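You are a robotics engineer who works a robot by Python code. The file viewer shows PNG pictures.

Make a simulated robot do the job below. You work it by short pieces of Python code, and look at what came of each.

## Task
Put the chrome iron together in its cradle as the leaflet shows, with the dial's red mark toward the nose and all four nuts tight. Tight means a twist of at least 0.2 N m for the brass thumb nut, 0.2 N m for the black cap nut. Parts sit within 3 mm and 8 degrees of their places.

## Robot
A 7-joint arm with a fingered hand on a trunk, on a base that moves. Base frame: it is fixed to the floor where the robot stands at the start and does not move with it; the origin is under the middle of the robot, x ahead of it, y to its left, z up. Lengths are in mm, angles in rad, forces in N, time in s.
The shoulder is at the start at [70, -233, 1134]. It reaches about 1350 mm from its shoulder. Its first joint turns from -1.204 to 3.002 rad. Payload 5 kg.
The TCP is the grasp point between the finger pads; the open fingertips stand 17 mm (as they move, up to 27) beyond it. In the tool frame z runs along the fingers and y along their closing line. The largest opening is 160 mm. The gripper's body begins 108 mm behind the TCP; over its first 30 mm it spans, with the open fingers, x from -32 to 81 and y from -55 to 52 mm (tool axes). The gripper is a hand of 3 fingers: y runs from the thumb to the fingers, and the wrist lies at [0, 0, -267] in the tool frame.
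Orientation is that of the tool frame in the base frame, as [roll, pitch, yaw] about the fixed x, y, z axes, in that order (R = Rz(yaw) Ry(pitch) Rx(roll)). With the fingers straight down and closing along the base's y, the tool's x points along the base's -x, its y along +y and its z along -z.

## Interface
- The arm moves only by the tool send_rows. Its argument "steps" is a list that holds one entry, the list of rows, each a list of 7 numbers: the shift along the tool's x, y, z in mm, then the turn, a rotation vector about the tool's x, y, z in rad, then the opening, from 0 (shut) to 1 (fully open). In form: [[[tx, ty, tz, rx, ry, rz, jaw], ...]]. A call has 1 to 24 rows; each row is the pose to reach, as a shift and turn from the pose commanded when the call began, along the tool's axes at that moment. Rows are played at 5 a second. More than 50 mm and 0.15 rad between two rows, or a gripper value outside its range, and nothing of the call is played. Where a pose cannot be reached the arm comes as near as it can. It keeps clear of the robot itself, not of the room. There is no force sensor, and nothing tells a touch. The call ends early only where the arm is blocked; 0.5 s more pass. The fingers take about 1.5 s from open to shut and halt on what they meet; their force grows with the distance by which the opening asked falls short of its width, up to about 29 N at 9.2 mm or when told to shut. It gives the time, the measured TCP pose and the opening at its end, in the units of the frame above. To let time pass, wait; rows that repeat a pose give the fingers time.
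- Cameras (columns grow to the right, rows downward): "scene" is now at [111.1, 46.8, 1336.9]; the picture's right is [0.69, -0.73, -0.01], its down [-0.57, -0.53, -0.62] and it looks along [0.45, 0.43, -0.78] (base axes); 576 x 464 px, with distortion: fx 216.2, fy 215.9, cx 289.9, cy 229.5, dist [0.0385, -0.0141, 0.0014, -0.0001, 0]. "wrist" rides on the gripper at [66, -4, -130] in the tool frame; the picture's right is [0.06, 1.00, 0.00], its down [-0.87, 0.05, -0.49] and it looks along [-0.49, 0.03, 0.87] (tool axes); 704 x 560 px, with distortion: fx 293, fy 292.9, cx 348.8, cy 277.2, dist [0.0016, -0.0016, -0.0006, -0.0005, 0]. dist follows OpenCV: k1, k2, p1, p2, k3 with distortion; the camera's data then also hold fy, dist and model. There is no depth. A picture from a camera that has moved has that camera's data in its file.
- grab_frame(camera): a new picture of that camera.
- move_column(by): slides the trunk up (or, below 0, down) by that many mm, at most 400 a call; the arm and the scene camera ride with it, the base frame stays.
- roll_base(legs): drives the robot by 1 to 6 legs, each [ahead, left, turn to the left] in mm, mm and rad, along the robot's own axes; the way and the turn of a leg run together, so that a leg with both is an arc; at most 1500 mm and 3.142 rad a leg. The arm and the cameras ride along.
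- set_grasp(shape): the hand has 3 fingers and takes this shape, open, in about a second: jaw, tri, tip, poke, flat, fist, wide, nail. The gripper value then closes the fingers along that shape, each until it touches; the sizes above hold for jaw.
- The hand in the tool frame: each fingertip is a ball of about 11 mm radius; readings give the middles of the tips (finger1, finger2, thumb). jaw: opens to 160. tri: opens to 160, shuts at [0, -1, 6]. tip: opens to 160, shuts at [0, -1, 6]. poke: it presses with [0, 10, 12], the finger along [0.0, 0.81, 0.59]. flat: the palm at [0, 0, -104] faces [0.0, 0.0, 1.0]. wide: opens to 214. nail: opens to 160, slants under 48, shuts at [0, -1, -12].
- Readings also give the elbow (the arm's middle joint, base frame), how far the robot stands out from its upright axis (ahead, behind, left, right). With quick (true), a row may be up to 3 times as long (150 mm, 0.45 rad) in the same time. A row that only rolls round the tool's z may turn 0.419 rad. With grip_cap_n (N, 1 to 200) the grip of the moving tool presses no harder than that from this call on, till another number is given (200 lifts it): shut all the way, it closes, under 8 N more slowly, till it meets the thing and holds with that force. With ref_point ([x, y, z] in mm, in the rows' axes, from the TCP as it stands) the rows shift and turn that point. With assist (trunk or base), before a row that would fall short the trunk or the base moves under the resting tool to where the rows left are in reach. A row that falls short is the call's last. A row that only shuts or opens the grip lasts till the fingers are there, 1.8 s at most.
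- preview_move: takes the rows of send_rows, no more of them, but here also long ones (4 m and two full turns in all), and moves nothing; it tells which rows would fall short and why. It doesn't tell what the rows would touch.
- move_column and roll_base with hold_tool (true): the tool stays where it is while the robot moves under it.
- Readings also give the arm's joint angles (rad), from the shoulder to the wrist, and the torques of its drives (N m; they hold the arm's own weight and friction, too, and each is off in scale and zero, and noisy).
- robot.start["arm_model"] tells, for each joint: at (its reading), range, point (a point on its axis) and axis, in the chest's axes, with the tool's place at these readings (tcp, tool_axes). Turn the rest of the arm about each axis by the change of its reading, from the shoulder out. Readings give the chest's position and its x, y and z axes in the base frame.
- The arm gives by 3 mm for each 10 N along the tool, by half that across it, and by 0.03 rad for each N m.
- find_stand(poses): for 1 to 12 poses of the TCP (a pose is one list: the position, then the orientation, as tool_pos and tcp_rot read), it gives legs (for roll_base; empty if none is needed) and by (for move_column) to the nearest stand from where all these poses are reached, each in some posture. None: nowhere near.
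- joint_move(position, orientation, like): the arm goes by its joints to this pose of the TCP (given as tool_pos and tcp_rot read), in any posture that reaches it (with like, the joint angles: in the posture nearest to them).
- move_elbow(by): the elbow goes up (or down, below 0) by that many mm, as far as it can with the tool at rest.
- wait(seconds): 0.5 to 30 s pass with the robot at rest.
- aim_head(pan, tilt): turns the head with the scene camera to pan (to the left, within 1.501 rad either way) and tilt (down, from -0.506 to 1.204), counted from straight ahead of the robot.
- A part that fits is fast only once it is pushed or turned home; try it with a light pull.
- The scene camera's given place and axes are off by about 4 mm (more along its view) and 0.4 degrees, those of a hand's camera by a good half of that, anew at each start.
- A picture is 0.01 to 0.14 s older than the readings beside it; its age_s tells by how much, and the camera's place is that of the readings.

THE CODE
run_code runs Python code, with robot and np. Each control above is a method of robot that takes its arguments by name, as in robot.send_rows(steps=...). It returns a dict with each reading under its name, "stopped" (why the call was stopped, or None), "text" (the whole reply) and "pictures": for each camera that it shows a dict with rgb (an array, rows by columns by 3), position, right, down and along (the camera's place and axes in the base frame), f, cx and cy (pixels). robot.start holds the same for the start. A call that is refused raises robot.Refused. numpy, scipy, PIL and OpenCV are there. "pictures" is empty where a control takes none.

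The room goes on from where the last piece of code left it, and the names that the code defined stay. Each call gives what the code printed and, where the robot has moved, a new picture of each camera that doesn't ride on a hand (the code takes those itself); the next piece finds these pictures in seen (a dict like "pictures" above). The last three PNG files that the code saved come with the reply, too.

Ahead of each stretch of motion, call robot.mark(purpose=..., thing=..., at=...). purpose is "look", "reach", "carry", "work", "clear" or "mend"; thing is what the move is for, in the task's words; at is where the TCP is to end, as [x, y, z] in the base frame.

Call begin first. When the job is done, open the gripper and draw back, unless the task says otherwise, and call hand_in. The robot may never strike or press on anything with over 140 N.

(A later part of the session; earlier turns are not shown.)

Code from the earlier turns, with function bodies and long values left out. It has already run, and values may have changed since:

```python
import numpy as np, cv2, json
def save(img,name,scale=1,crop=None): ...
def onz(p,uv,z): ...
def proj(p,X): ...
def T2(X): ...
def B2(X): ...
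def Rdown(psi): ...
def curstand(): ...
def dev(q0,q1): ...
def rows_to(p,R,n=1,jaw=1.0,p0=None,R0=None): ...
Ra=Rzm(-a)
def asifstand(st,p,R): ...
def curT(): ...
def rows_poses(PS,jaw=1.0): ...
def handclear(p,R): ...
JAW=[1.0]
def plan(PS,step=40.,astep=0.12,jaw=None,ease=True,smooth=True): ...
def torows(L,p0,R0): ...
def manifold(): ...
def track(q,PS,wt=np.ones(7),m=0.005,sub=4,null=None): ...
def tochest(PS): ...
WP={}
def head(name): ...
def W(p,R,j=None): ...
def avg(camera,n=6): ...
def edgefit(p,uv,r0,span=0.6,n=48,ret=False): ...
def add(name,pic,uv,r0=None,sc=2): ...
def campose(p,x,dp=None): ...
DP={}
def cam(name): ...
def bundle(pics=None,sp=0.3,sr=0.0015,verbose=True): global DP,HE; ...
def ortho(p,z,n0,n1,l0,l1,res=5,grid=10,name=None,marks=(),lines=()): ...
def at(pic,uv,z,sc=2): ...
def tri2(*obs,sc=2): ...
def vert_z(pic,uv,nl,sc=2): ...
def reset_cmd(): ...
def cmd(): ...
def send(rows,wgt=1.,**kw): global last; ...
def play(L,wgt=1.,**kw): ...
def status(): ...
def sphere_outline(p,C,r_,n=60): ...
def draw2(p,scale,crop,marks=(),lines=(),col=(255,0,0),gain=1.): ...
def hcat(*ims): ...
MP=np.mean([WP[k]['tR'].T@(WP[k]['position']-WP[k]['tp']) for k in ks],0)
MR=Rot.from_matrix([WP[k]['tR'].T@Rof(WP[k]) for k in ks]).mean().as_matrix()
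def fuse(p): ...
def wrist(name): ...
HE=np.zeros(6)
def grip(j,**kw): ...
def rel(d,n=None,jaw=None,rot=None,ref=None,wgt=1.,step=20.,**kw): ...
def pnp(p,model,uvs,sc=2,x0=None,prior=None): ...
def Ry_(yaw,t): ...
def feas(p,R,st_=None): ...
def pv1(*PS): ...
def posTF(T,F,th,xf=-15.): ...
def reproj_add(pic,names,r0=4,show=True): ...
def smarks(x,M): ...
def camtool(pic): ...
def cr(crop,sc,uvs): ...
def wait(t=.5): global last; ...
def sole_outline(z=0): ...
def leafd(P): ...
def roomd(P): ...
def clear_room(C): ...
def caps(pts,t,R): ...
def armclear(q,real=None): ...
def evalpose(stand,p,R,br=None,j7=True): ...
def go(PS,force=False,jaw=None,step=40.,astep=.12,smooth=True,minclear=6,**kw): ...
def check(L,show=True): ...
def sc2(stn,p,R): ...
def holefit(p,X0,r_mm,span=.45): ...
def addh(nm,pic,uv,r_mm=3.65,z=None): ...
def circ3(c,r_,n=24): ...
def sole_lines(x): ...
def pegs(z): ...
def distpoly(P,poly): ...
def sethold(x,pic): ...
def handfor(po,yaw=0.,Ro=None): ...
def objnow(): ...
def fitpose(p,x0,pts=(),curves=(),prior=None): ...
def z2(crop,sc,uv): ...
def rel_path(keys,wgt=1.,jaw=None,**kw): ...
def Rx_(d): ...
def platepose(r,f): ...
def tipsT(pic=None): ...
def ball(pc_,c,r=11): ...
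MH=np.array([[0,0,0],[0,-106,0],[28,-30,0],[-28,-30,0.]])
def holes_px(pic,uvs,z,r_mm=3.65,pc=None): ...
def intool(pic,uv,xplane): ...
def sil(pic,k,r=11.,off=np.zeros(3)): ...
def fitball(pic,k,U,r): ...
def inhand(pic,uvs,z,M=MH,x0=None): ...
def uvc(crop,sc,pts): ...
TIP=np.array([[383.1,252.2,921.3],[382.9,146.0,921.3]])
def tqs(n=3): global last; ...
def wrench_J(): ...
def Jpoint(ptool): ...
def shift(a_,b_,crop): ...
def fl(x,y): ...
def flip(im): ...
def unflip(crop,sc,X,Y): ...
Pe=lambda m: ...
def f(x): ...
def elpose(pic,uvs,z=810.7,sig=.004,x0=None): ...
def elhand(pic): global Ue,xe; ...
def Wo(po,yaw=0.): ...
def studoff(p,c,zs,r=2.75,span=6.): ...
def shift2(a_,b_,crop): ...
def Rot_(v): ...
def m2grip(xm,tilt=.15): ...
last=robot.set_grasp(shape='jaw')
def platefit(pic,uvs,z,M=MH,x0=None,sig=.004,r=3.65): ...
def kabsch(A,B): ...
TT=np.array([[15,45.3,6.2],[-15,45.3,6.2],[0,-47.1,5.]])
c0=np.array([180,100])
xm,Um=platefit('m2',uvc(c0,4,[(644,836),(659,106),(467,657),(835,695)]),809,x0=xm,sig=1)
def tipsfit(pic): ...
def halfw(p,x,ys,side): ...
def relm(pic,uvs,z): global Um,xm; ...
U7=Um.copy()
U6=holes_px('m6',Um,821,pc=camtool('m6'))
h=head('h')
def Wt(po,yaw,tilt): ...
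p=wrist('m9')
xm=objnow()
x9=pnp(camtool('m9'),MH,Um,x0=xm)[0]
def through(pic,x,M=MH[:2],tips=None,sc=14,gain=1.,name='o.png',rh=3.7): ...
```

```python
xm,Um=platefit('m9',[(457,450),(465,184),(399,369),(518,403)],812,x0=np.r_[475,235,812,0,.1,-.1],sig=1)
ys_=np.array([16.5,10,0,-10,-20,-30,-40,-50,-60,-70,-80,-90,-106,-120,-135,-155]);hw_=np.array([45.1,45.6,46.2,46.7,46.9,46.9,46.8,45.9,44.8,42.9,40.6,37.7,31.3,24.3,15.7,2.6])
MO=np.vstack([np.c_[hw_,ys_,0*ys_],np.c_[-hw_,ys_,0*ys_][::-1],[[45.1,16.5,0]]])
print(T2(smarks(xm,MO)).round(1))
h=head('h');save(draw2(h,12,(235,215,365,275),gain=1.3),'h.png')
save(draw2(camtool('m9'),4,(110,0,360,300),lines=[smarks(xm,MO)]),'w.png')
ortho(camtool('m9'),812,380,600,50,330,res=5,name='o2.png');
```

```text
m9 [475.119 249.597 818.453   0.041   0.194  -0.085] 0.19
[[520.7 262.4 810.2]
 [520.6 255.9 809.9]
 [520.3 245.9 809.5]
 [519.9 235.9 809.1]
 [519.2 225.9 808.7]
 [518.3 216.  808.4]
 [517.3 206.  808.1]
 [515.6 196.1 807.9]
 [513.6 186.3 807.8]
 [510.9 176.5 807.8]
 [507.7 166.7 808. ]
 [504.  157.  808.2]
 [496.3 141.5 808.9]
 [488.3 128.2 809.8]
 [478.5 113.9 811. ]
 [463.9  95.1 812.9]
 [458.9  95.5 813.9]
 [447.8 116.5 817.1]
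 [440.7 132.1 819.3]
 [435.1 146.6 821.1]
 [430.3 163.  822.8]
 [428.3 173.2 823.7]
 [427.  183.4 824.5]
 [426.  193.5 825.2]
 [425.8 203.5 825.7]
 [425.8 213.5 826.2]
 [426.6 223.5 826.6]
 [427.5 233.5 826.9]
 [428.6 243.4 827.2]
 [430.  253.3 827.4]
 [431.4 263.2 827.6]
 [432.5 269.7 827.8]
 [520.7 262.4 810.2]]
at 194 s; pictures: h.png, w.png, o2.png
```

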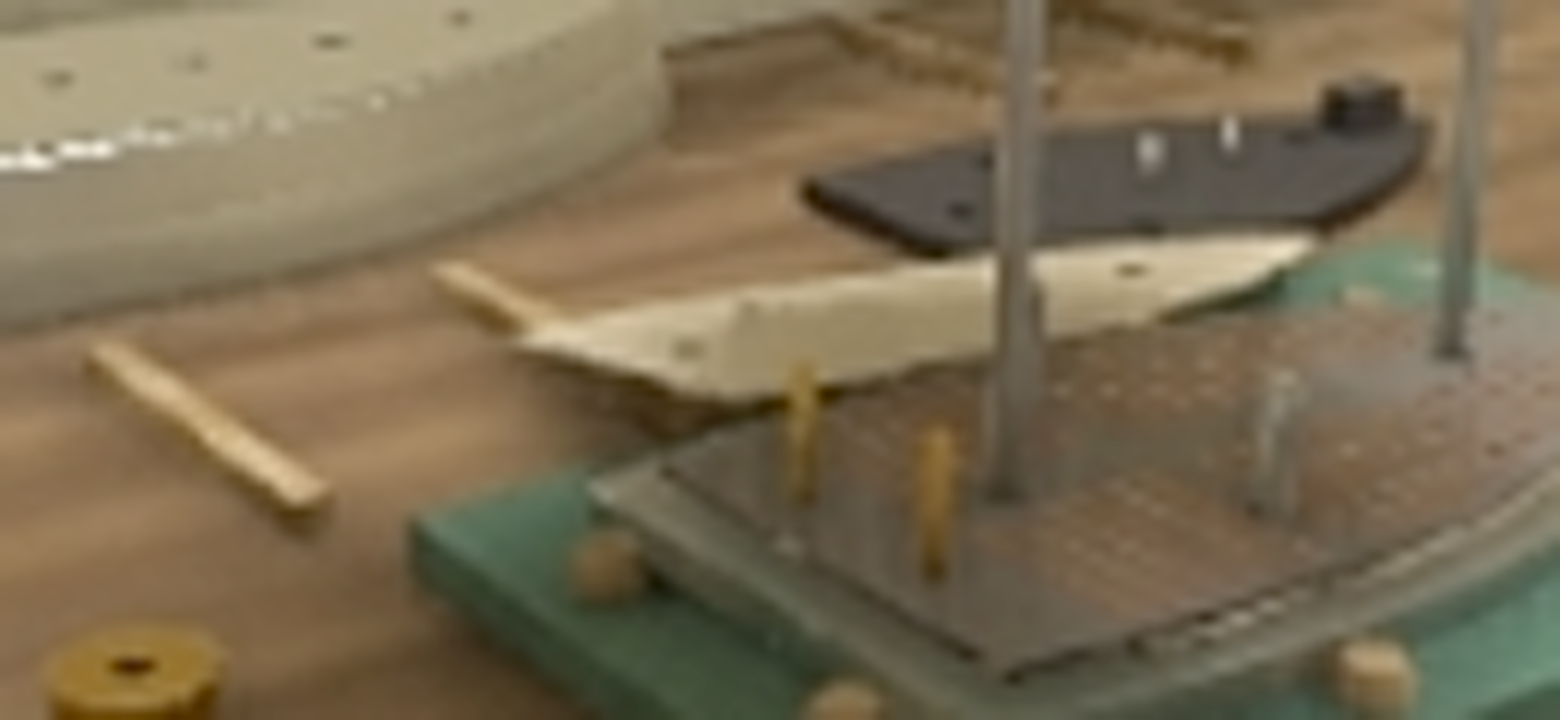

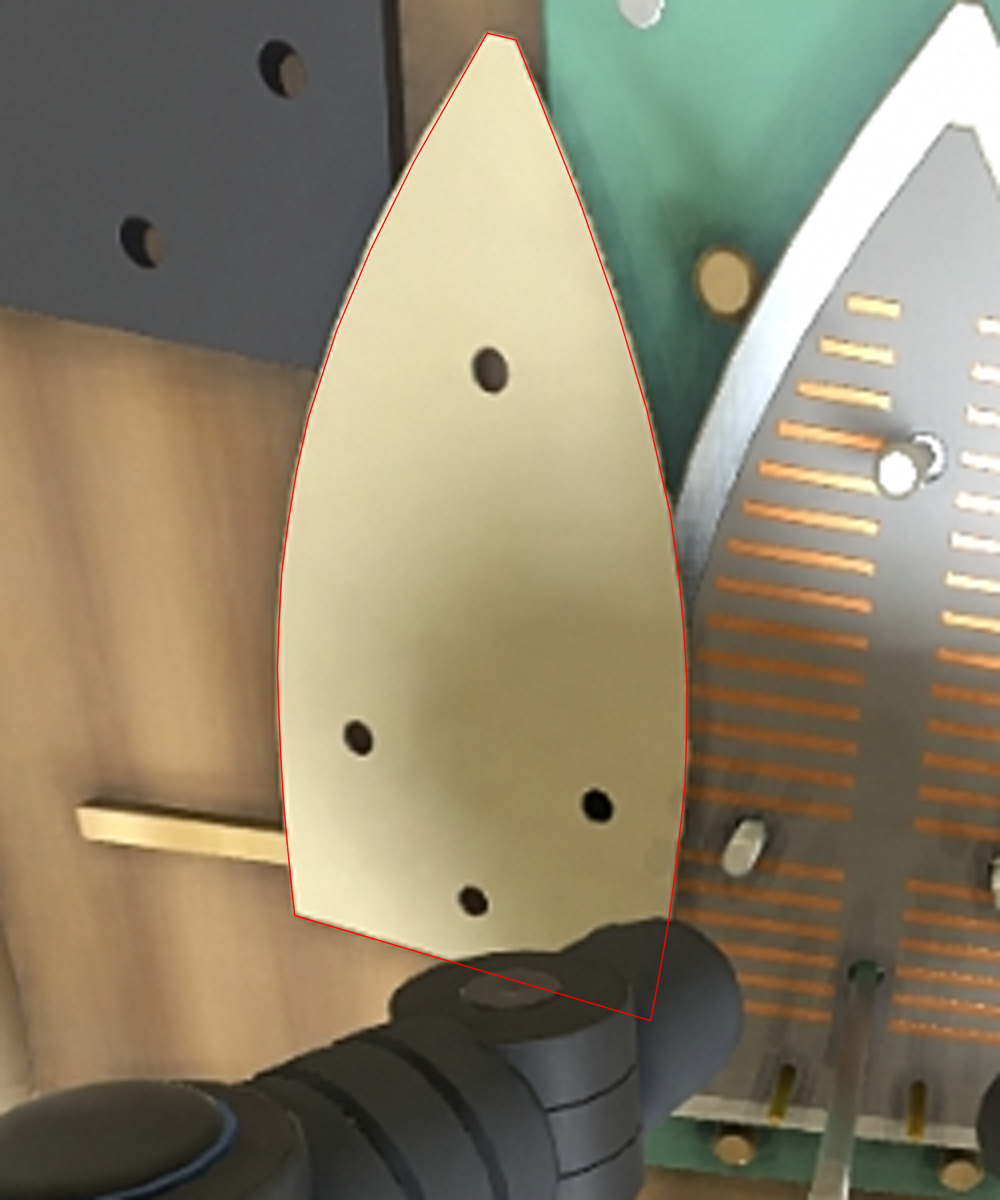

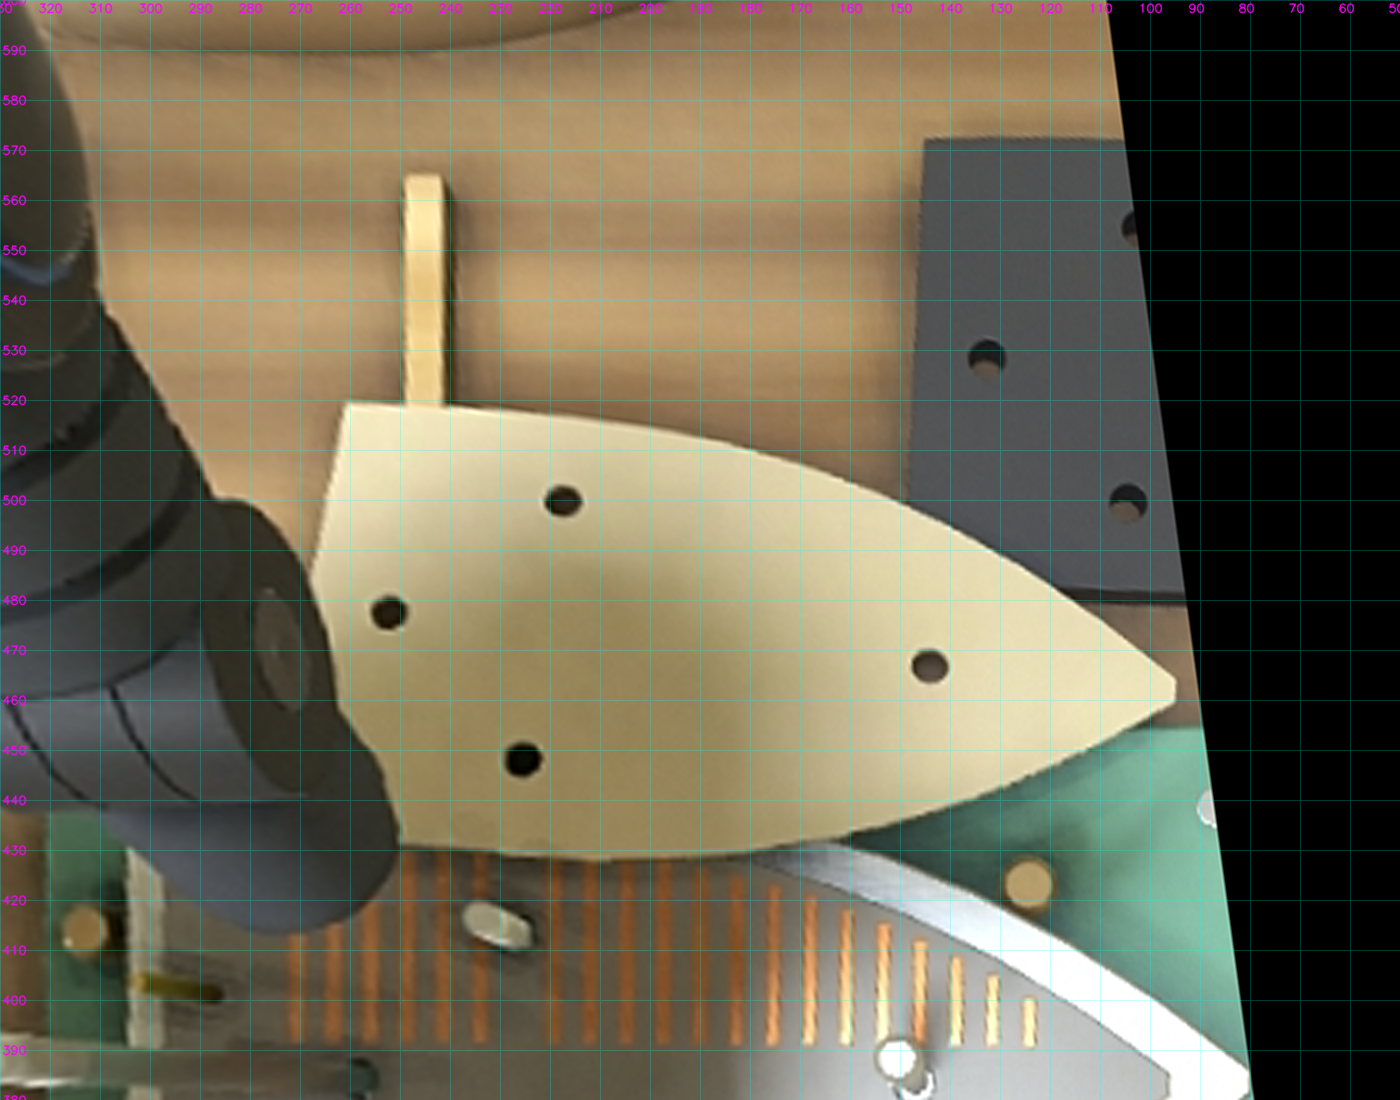

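```python
Rp=Rot_(xm[3:]);Pm=lambda m:xm[:3]+Rp@np.array(m,float)
yawm=np.arctan2(-Rp[0,1],Rp[1,1]);print(yawm,Pm([0,-38,0]),Pm([0,-68,0]))
RD=Rot_([.04,.06,0])@Rot_([0,0,yawm])@Rdown(0.)
pD=Pm([0,-53,10.3])-RD@[0,90.5,6.3];print(pD,feas(pD,RD),feas(pD+[41,0,-10],RD),(pD+RD@[0,-91.5,5]).round(1),(pD+RD@[81,0,-108]).round(1))
robot.mark(purpose='mend',thing='second mica sheet',at=B2(pD).tolist())
PS=[W([375,203,965],Rdown(np.pi*.8),.5),W([380,200,968],Rdown(np.pi*.5),.7),W([380,200,962],Rdown(.15),.9),W(pD+[0,0,75],RD,1.),W(pD+[0,0,10],RD,1.)]
L=plan(PS,astep=.14);check(L)
for p_,R_,j_ in L[::2]:
    p_=T2(p_);R_=Ra.T@R_;y_=j_*80+11;print(p_.round(0),(p_+R_@[0,-y_,6]).round(0),(p_+R_@[15,y_,6]).round(0),(p_+R_@[81,0,-108]).round(0))
```

```text
-0.08862988855533394 [471.757 211.766 817.216] [469.103 181.9   816.239]
[382.8   203.972 838.833] n16 best 0.28 q[ 2.68  0.24 -2.    1.86 -1.15  1.06  2.33] room 85 self 105 n23 best 0.31 q[ 2.65  0.17 -2.02  1.79 -1.13  1.06  2.33] room 47 self 96 [291.5 212.2 839.6] [396.5 280.3 949.3]
rows 27 err 0.0 clear min 84 end 84 q end [ 2.58  0.26 -1.84  1.82 -1.36  1.02  2.26] | would fall short: row 21, 22, 23, 24 (row 21: joint 1, 7 at its end (1 is at the shoulder); short by 3.0 mm and 1.012 rad; another posture of the arm reaches the last pose; with assist the robot looks
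[370. 207. 947.] [385. 207. 941.] [355. 192. 941.] [ 369.  125. 1054.]
[372. 205. 957.] [402. 197. 951.] [339. 199. 951.] [ 350.  126. 1065.]
[374. 203. 964.] [414. 180. 958.] [327. 214. 958.] [ 332.  134. 1072.]
[376. 202. 966.] [413. 163. 960.] [328. 231. 960.] [ 317.  147. 1074.]
[378. 201. 967.] [406. 149. 961.] [338. 246. 961.] [ 306.  163. 1075.]
[380. 200. 968.] [393. 138. 962.] [352. 259. 962.] [ 300.  183. 1076.]
[380. 200. 968.] [376. 132. 962.] [369. 268. 962.] [ 299.  205. 1076.]
[380. 200. 968.] [357. 133. 962.] [389. 272. 962.] [ 303.  226. 1076.]
[380. 200. 967.] [338. 139. 961.] [410. 269. 961.] [ 313.  246. 1075.]
[380. 200. 966.] [321. 151. 960.] [430. 261. 960.] [ 328.  262. 1074.]
[380. 200. 964.] [307. 167. 958.] [447. 246. 958.] [ 347.  274. 1072.]
[380. 200. 962.] [298. 188. 956.] [460. 227. 956.] [ 368.  280. 1070.]
[383. 204. 908.] [292. 212. 908.] [474. 211. 897.] [ 397.  280. 1019.]
[383. 204. 849.] [292. 212. 849.] [474. 211. 838.] [397. 280. 959.]
at 194 s; pictures: scene
```

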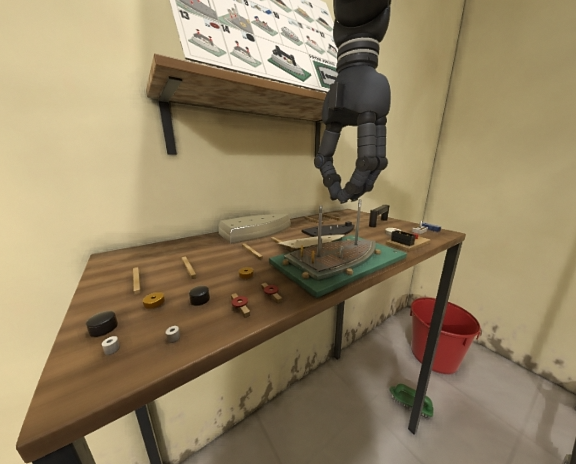

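```python
def roll(ang,jaw=None,step=.38,**kw):
    n=int(np.ceil(abs(ang)/step));j0=JAW[0];j1=j0 if jaw is None else jaw
    return send([[0,0,0,0,0,float(ang*(i+1)/n),float(j0+(j1-j0)*(i+1)/n)] for i in range(n)],**kw)
rel([10,-4,18],n=1,jaw=.2,grip_cap_n=200)
roll(2.85,jaw=.95);status()
go([W(pD+[0,0,70],RD,1.),W(pD+[0,0,10],RD,1.)])
p=wrist('m10');save(p['rgb'],'w.png',2);print(tipsT().round(1))
```

```text
t 195.0 tcp [378.7 203.3 963.1] z [ 0.002  0.007 -1.   ] y [-0.998 -0.07  -0.003] meas-cmd [0.4 0.6 0.3] [-0.3  0.6 -1.6] open 31.3 
   q [2.878, 0.168, -2.105, 1.693, -1.218, 1.241, -1.166] tq [27.06, 8.17, 7.94, -13.96, 0.1, -0.08, -0.11] clear 89 
t 197.1 tcp [378.5 203.6 963.2] z [ 0.001  0.008 -1.   ] y [0.937 0.351 0.004] meas-cmd [0.1 0.9 0.3] [ 0.3  1.6 -4.7] open 130.9 
   q [2.768, 0.202, -1.943, 1.656, -1.468, 1.15, 1.58] tq [30.6, 8.37, 10.04, -13.65, -0.01, -0.06, -0.17] clear 90 
rows 7 err 0.0 clear min 83 end 83 q end [ 2.58  0.25 -1.84  1.82 -1.38  1.01  2.25] | every row is in reach
t 199.4 tcp [381.6 201.9 846.9] z [-0.059  0.038 -0.998] y [ 0.995 -0.078 -0.062] meas-cmd [-1.  -1.2 -1.6] [-1.2  0.2  4.9] open 159.1 
   q [2.665, 0.236, -1.953, 1.841, -1.225, 1.058, 2.297] tq [33.01, 5.77, 11.42, -12.81, -0.1, -0.01, -0.15] clear 85 
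[[471.7 210.2 836.1]
 [470.  180.  834.2]
 [289.5 208.1 847.8]]
at 199 s; pictures: scene, w.png
```

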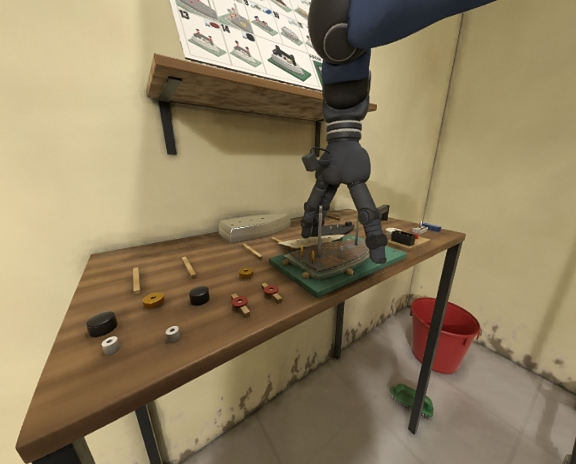

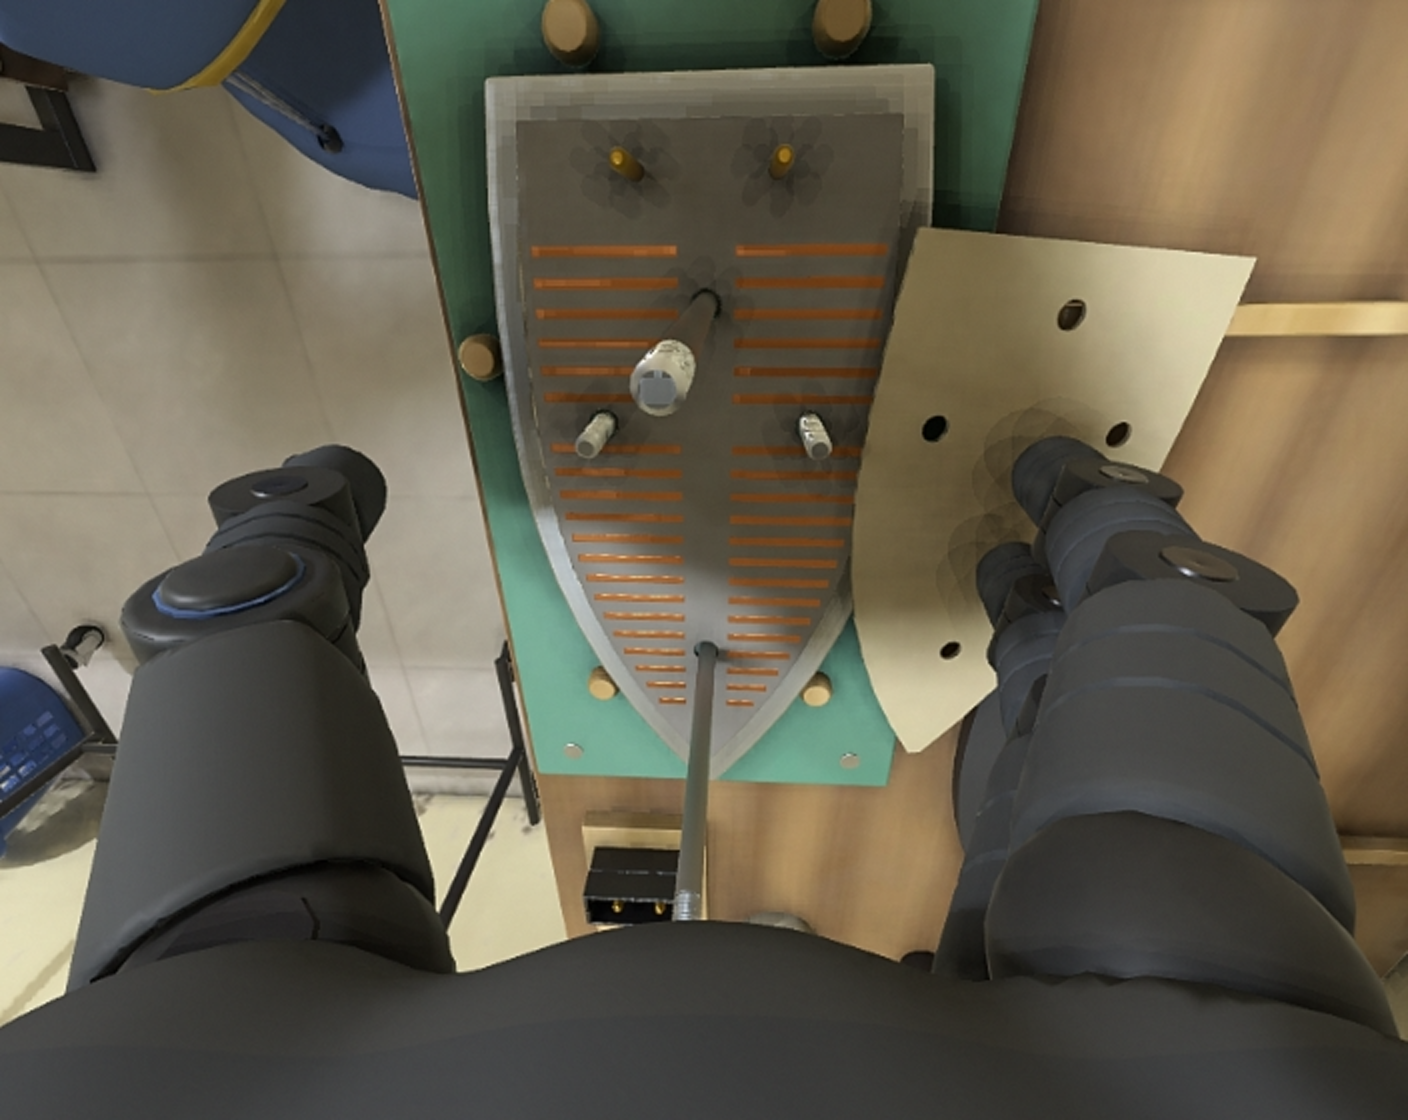

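```python
relm('m10',[(1071,314),(950,650),(1118,434),(935,428)],816)
ne=T2(smarks(xm,MO));print('near edge',ne[:,0].min())
h_=((tipsT()-xm[:3])@Rot_(xm[3:]))[:2,2].mean()-10.5;D=465.5-ne[:,0].min()+2;print(h_,D)
zc=Pm([0,-53,0])[2];drop=(xm[:3]+Rot_(xm[3:])@[0,-53,0])[2]-809.2;print(drop)
ref=tipsT()[:2].mean(0)
keys=[([0,0,-h_+1],),([0,0,-h_-3],)]+[([d,0,-h_-3-drop*min(1,d/31)],[-.038*min(1,d/28),0,0],ref) for d in(5,12,19,26,33,D)]
rel_path(keys)
p=wrist('m11');save(p['rgb'],'w.png',2);print(tipsT().round(1))
h=head('h');save(draw2(h,12,(235,205,365,275),gain=1.3),'h.png')
```

```text
m10 [474.294 246.484 818.047   0.034   0.191  -0.085] 0.19
tips in plate [[-3.0, -35.9, 18.7], [-1.9, -66.2, 17.8], [-183.3, -53.7, -3.9]]
near edge 425.0032330446802
7.742314339180979 42.4967669553198
7.503673301843378
t 201.5 tcp [425.7 204.5 830.6] z [-0.056  0.002 -0.998] y [ 0.995 -0.088 -0.056] meas-cmd [0.5 1.  0.7] [ 0.5 -2.4 -3. ] open 159.8 
   q [2.625, 0.164, -1.951, 1.782, -1.227, 1.012, 2.311] tq [33.78, 8.63, 11.31, -12.81, 0.14, -0.35, -0.09] clear 45 
[[517.1 211.9 819. ]
 [514.8 181.  819.9]
 [332.2 212.2 831.5]]
at 201 s; pictures: scene, w.png, h.png
```

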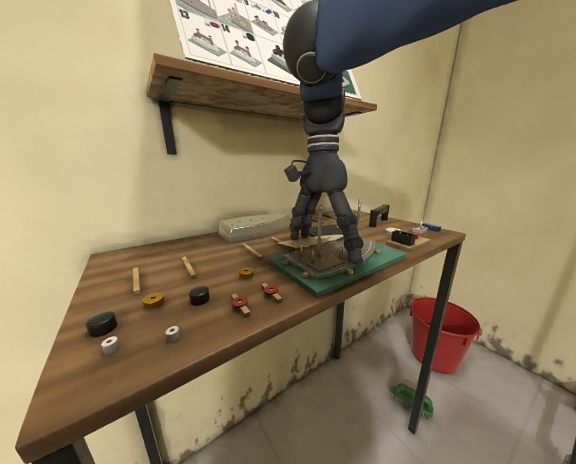

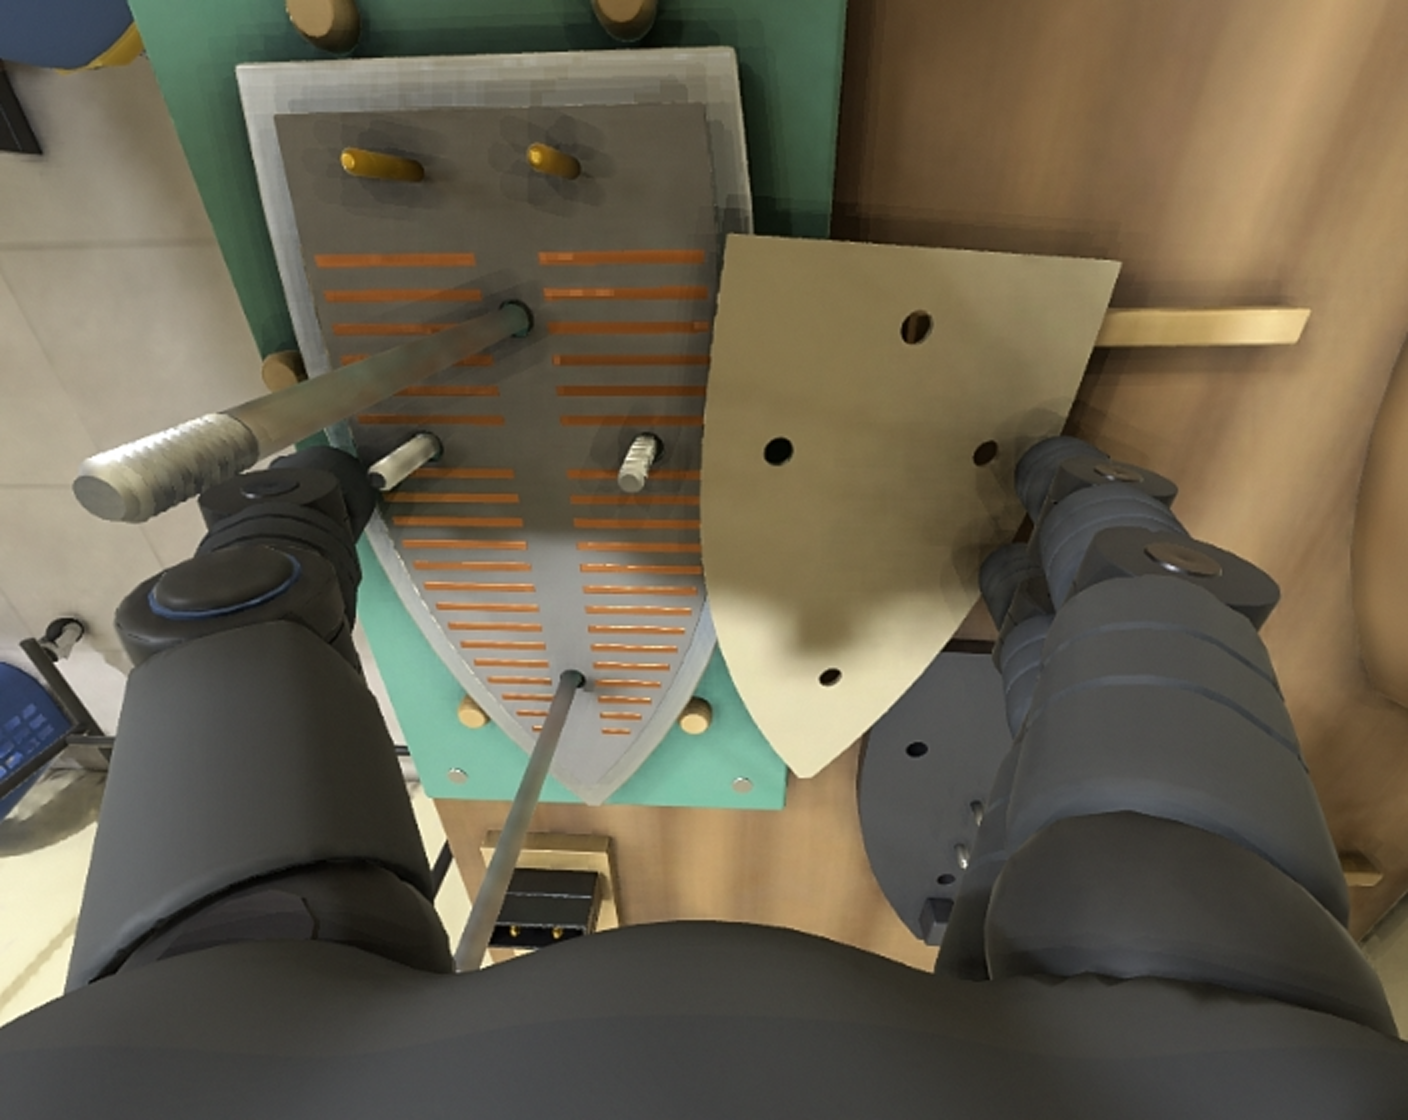

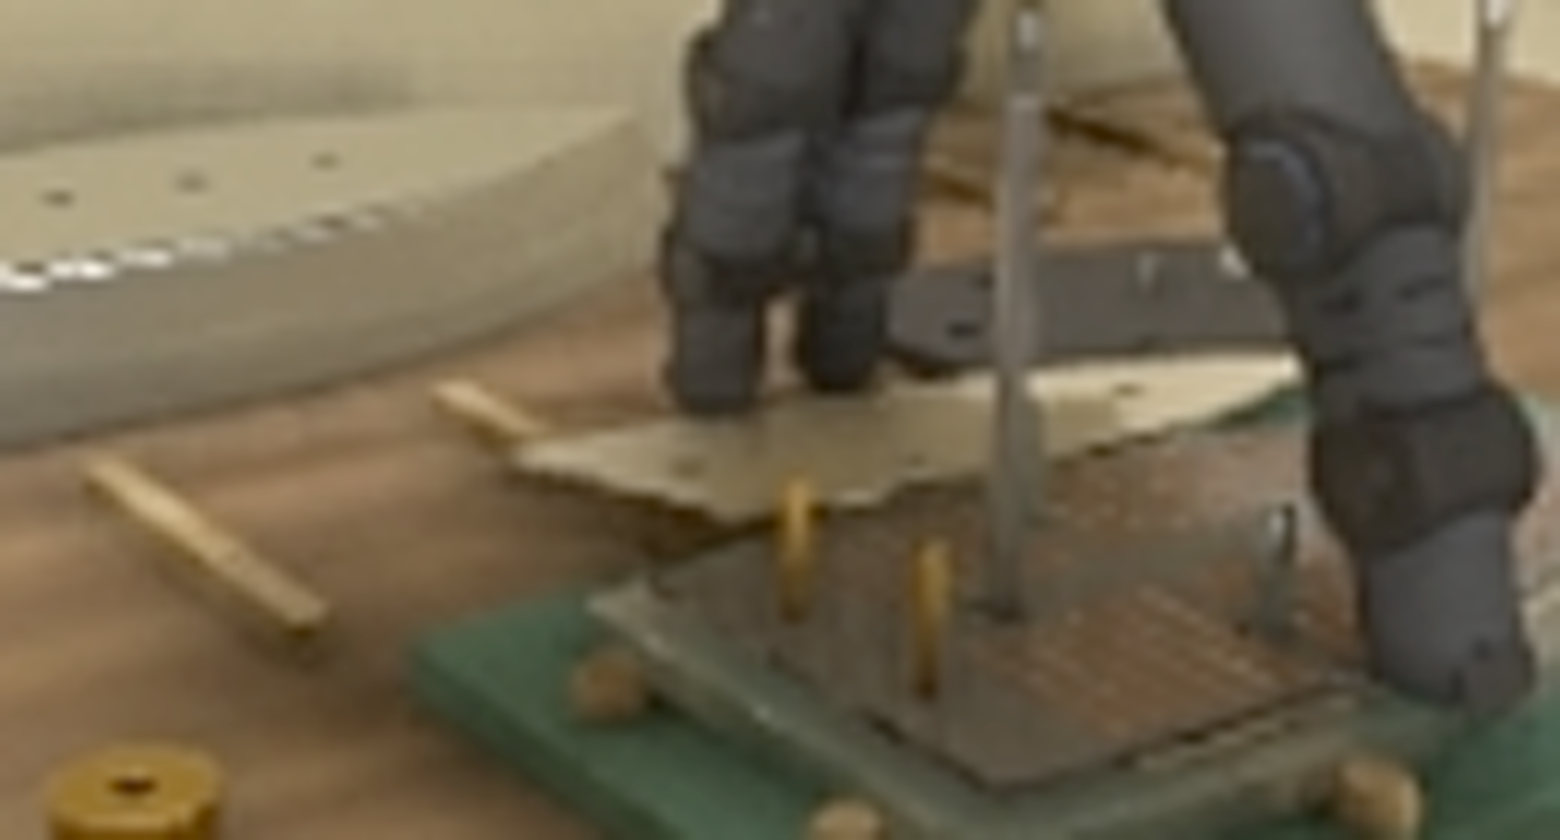

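```python
relm('m11',[(917,327),(830,676),(986,453),(779,451)],816)
E=T2(smarks(xm,MO));far=E[:16];nfar=np.interp(201+xm[1]-247,far[::-1,1],far[::-1,0]);print(nfar)
t1=tipsT()[0];ref=t1;rt=[0,.09,0]
d=np.array([nfar+13-t1[0],201+xm[1]-247-t1[1],0]);dz=812.6-t1[2];print(d,dz)
robot.mark(purpose='mend',thing='second mica sheet',at=B2([428,194,832]).tolist())
rel_path([([1,-3,4],[0,.05,0],ref),(d+[0,0,3],rt,ref),(d+[0,0,dz],rt,ref),(d+[-5,0,dz],rt,ref),(d+[-10,0,dz],rt,ref),(d+[-14,0,dz],rt,ref)])
p=wrist('m12');save(p['rgb'],'w.png',2);print(tipsT().round(1))
h=head('h');save(draw2(h,12,(235,205,365,275),gain=1.3),'h.png')
```

```text
m11 [475.988 247.605 818.294   0.026   0.208  -0.087] 0.21
tips in plate [[43.0, -31.9, 10.4], [43.1, -62.8, 11.8], [-139.9, -47.9, -15.4]]
517.6281211322424
[ 13.481 -10.305   0.   ] -6.407567634483485
t 203.0 tcp [425.1 194.9 830.5] z [-0.147 -0.    -0.989] y [ 0.985 -0.087 -0.146] meas-cmd [-0.9  1.5 -1.2] [-1.8 -1.  -1.6] open 159.8 
   q [2.656, 0.084, -2.042, 1.712, -1.278, 1.103, 2.183] tq [35.78, 12.0, 10.51, -13.38, -0.44, -0.01, -0.1] clear 25 
[[515.5 202.4 811. ]
 [512.9 171.5 811.7]
 [333.5 203.  838.8]]
at 203 s; pictures: scene, w.png, h.png
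```

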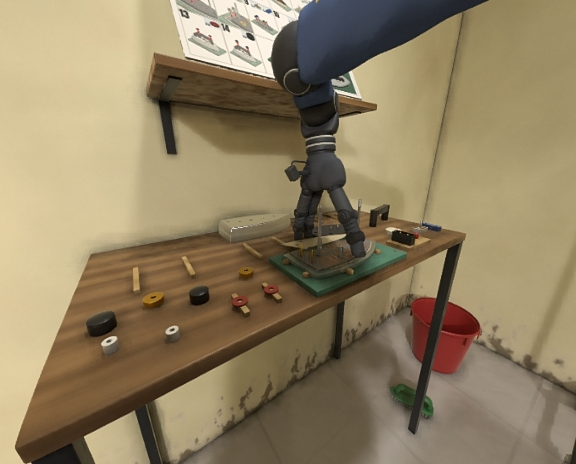

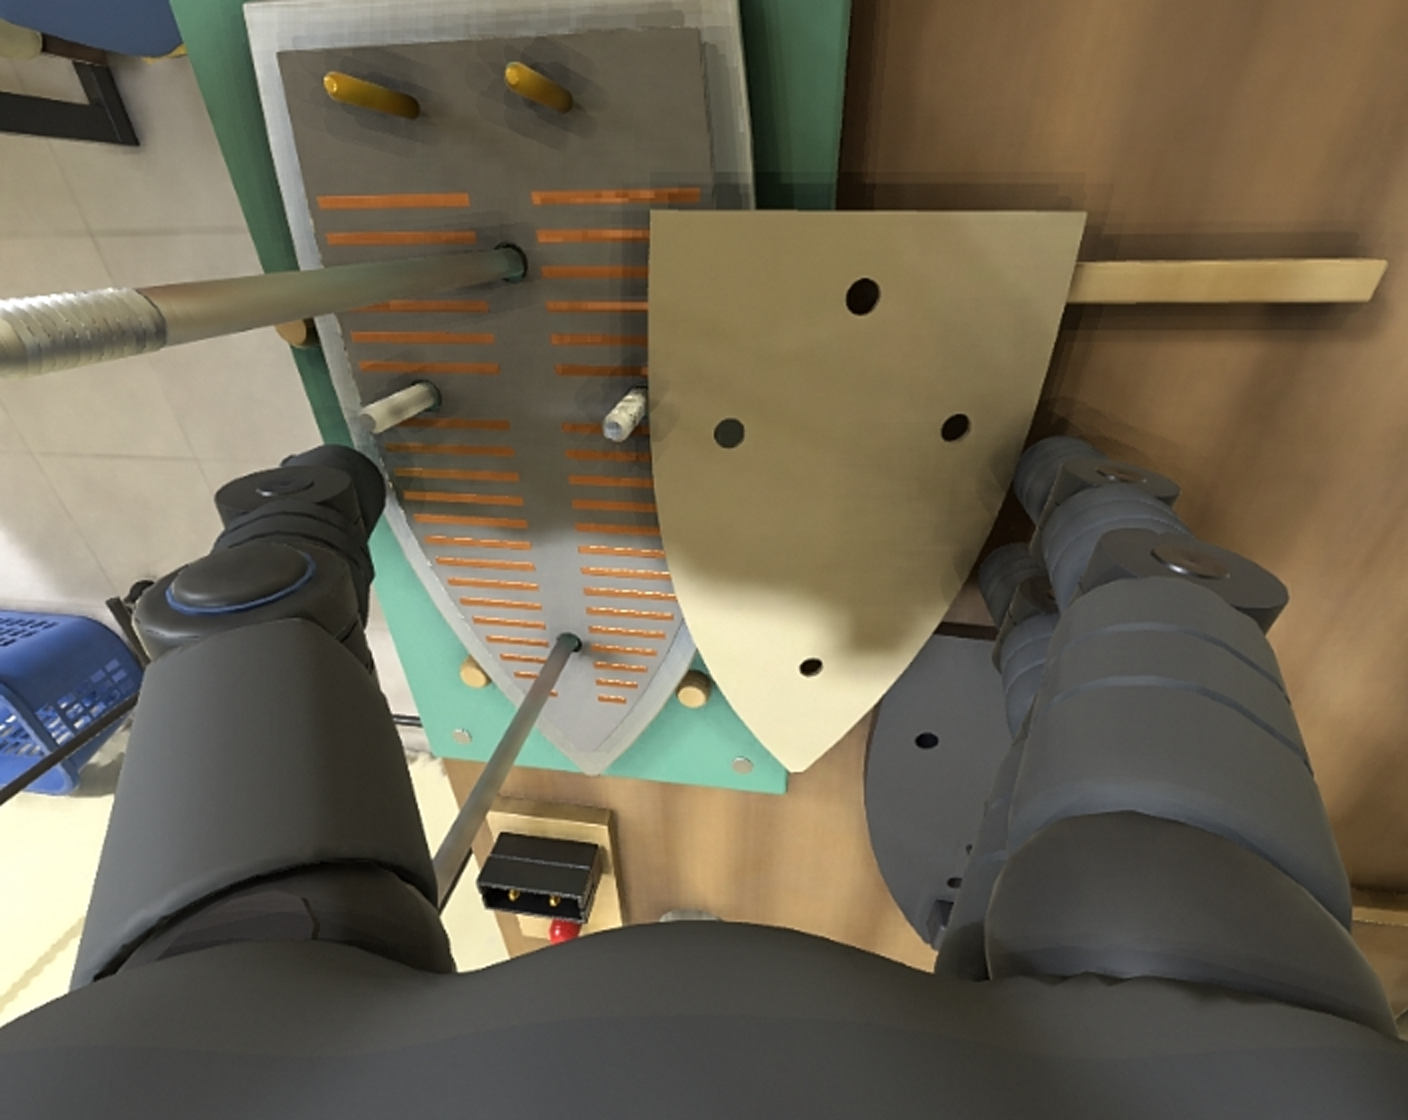

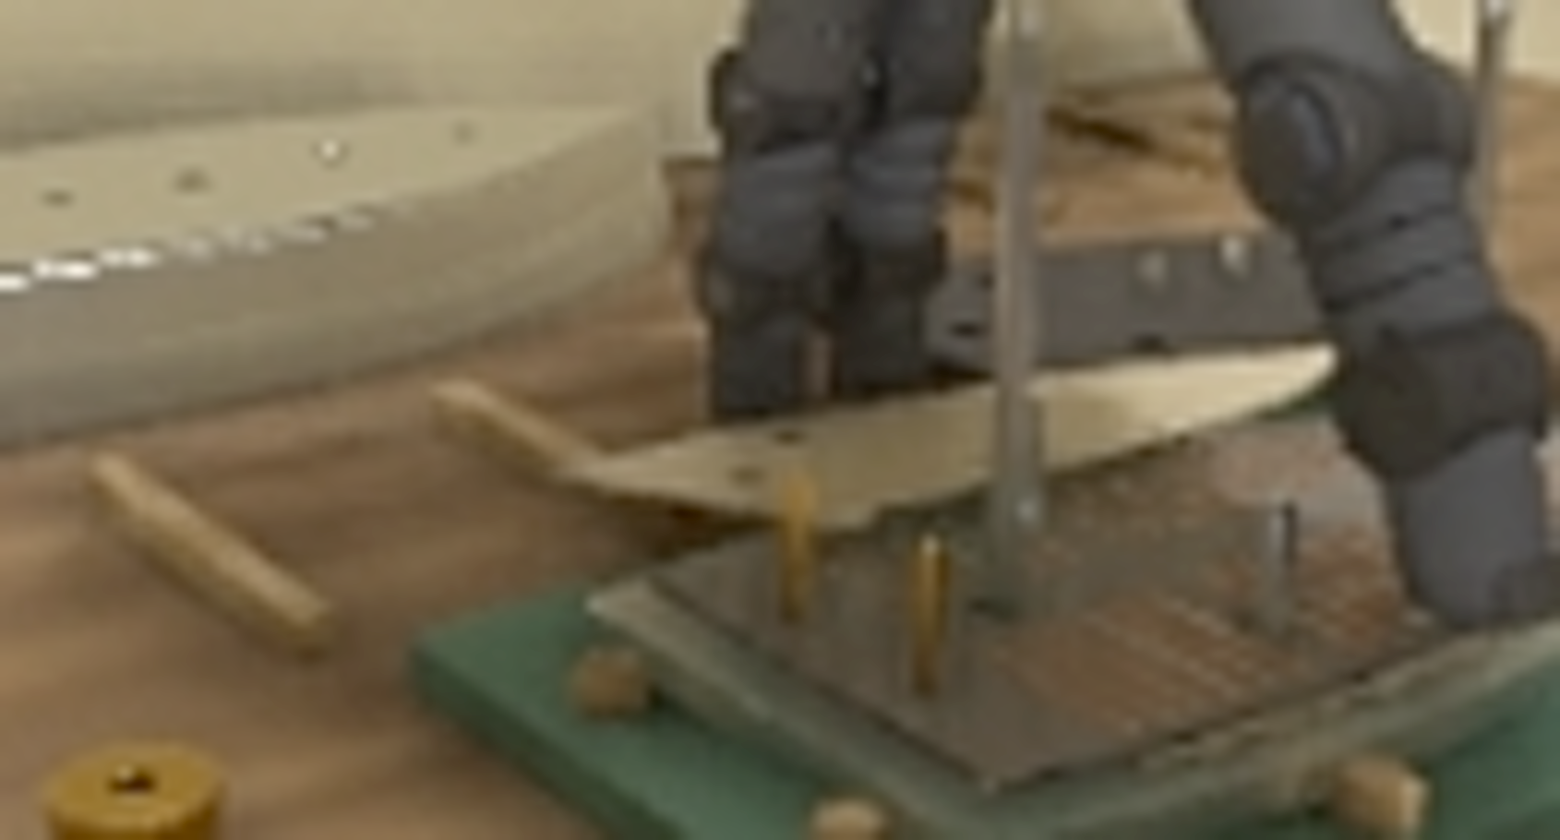

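```python
relm('m12',[(862,296),(811,667),(955,427),(729,433)],816)
E=T2(smarks(xm,MO));print(E.round(1).tolist())
pc=camtool('m12')
ortho(pc,822.3,370,530,90,300,res=6,name='o2.png',lines=[E]);
# studs and terminals from the three pictures
for nm,obs in dict(ss_far=[('m10',(819,448)),('m11',(632,479)),('m12',(616,428))],ss_near=[('m10',(587,446)),('m11',(378,479)),('m12',(364,421))],t_far=[('m10',(785,155)),('m11',(538,155)),('m12',(514,74))],t_near=[('m10',(617,157)),('m11',(349,160)),('m12',(332,84))],st_r=[('m10',(656,391)),('m11',(97,497))]).items():
    for q,uv in obs: add(nm,q,uv)
add('ss_far','m1',(1136,158));add('t_far','m1',(1137,454));add('t_near','m1',(1303,445));add('ss_near','e9',fl(603,935));add('t_near','e9',fl(430,878));add('t_far','e9',fl(473,798))
add('scr1','m10',(849,761));add('scr2','m10',(572,751));add('scr1','m11',(742,785));add('scr2','m11',(457,776));add('scr1','m12',(742,765));add('scr2','m12',(462,737));add('scr2','m9',(859,55),5)
for nm,uv in dict(cv_f=(63,184),cv_dial=(148,333),cv_lamp=(219,457)).items(): addh(nm,'m1',uv,4.4 if nm!='cv_f' else 3.65)
add('nut1','m9',(546,816));add('nut2','m9',(552,666));add('nut1','m1',(907,892))
PT=bundle(sp=.8,sr=.002,verbose=False)
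for k in('ss_far','ss_near','t_far','t_near','st_r','nut1','nut2'):print(k,PT[k].round(2))
print(HE.round(4),[(k,DP[k].round(3).tolist()) for k in('m10','m11','m12')],T2(cam('m12')['position']-pc['position']))
```

```text
m12 [460.969 245.034 818.933   0.024   0.236  -0.026] 0.24
tips in plate [[55.8, -41.2, 6.2], [53.8, -72.2, 7.1], [-127.6, -45.2, -9.3]]
[[505.3, 260.5, 808.7], [505.6, 254.0, 808.5], [505.9, 244.0, 808.1], [506.1, 234.0, 807.8], [506.0, 224.0, 807.5], [505.7, 214.0, 807.3], [505.3, 204.0, 807.2], [504.2, 194.0, 807.2], [502.8, 184.0, 807.2], [500.7, 174.1, 807.5], [498.1, 164.2, 807.8], [495.0, 154.2, 808.3], [488.4, 138.4, 809.4], [481.2, 124.6, 810.8], [472.4, 109.8, 812.5], [459.1, 90.1, 815.1], [454.0, 90.2, 816.4], [441.9, 110.5, 819.8], [433.9, 125.7, 822.2], [427.5, 139.8, 824.1], [421.8, 156.0, 825.9], [419.2, 166.0, 826.8], [417.3, 176.1, 827.5], [415.7, 186.1, 828.2], [414.9, 196.1, 828.7], [414.3, 206.1, 829.1], [414.5, 216.1, 829.3], [414.8, 226.1, 829.5], [415.3, 236.1, 829.7], [416.1, 246.1, 829.7], [416.9, 256.1, 829.8], [417.6, 262.6, 829.8], [505.3, 260.5, 808.7]]
ss_far [411.67 221.58 843.52]
ss_near [356.22 222.06 845.3 ]
t_far [400.5  279.5  845.35]
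t_near [368.8  279.51 845.91]
st_r [383.7  251.86 920.92]
nut1 [434.85 516.33 810.54]
nut2 [432.1  378.42 810.21]
[-0.446  0.611 -1.361 -0.007  0.002 -0.003] [('m10', [0.094, 1.896, -0.068, -0.003, -0.003, -0.001]), ('m11', [-1.313, -0.762, -0.408, -0.0, -0.001, 0.004]), ('m12', [0.097, -0.961, -0.441, 0.001, -0.002, 0.004])] [-0.071 -0.76  -1.196]
at 203 s; pictures: o2.png
```

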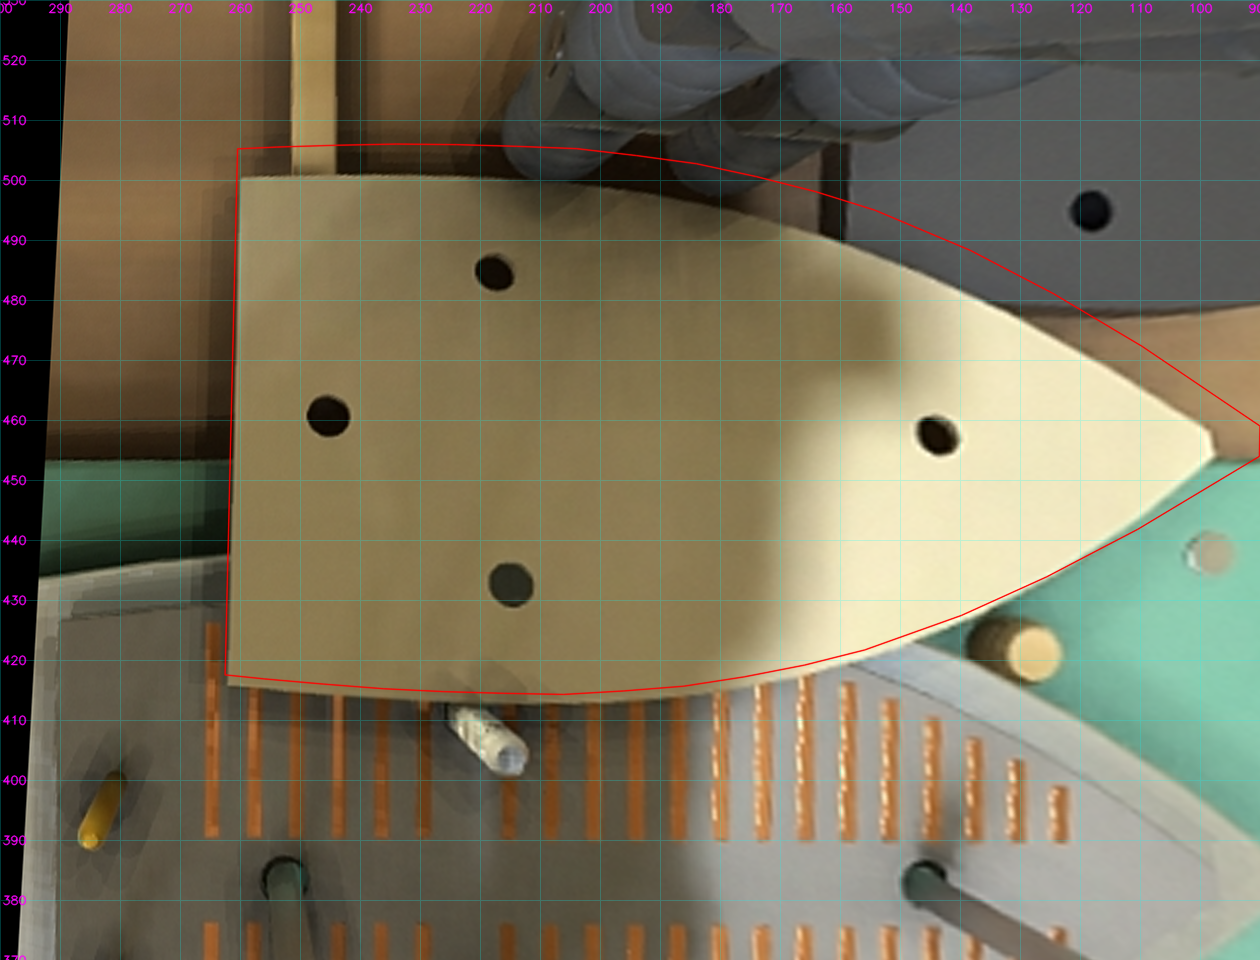

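```python
HEt=np.r_[.17,1.58,-2.57,np.radians([-.257,.101,-.185])]
def camtool(pic):
    """camera placed by the tool reading and the mount as fitted to the fingertips"""
    p=dict(WP[pic]);R=p['tR']@MR;p['position']=p['tp']+p['tR']@(MP+[.43,-.32,-.07])+R@HEt[:3];R=R@cv2.Rodrigues(HEt[3:])[0];p['right'],p['down'],p['along']=R.T;return p
relm('m12',Um,816);E=T2(smarks(xm,MO))
pe=T2(smarks(xm,[[-46.3,-46,0]])[0]);print('near edge at thumb',pe, 'stud base',T2(onz(camtool('m12'),(509/2,262/2),822.3)))
lean=.07;RG=Rot_([0,lean,0])@Rot_([0,0,-.06])@Rdown(0.)
tT=np.array([pe[0]-.4+1.5+.8,pe[1],836.6]);pg=tT-RG@[0,-47.4,5.];print(pg,(TT@RG.T+pg).round(1),feas(pg,RG))
RH=Rot_([0,.02,0])@Rot_([0,0,-.06])@Rdown(0.);pH=tT+[0,0,13]-RH@[0,-47.4,5.]
p0=T2(curT()[0]);R0=Ra.T@curT()[1]
go([W(p0+[4,0,12],Rot_([0,-.06,0])@R0,1.),W((p0+pH)/2+[0,0,14],RH,.72),W(pH,RH,.435)],step=20,minclear=3);wait(.5)
p=wrist('m13');save(p['rgb'],'w.png',2);print(tipsT().round(1))
```

```text
m12 [461.087 245.578 819.538   0.025   0.236  -0.027] 0.24
tips in plate [[55.9, -41.7, 5.7], [53.9, -72.7, 6.6], [-127.5, -45.9, -9.9]]
near edge at thumb [414.728 200.703 829.373] stud base [383.187 253.188 822.3  ]
[464.176 197.86  838.278] [[509.7 210.1 828.9]
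 [508.  180.2 829. ]
 [416.9 200.7 836.6]] n28 best 0.08 q[ 2.56  0.1  -1.93  1.65 -1.36  1.    2.15] room 4 self 86
rows 6 err 0.0 clear min 13 end 13 q end [ 2.64  0.11 -1.99  1.67 -1.22  1.03  2.23] | every row is in reach
t 204.7 tcp [464.5 196.9 853.1] z [-0.025  0.003 -1.   ] y [ 0.998 -0.057 -0.026] meas-cmd [-0.4  0.5 -1.7] [1.7 4.1 1.6] open 86.8 
   q [2.642, 0.105, -1.993, 1.669, -1.216, 1.044, 2.225] tq [35.77, 9.8, 12.32, -13.85, -0.01, -0.1, -0.11] clear 11 
205.4 opening 67.3 tips [[15.0, 42.9, 5.8], [-14.7, 43.5, 5.7], [0.4, -46.7, 5.0]] tq [37.18, 11.68, 11.05, -13.64, -0.02, -0.08, -0.07] [465.7 197.5 853.9]
[[509.2 210.1 847. ]
 [508.1 180.4 847.1]
 [419.  200.6 850.1]]
at 205 s; pictures: scene, w.png
```

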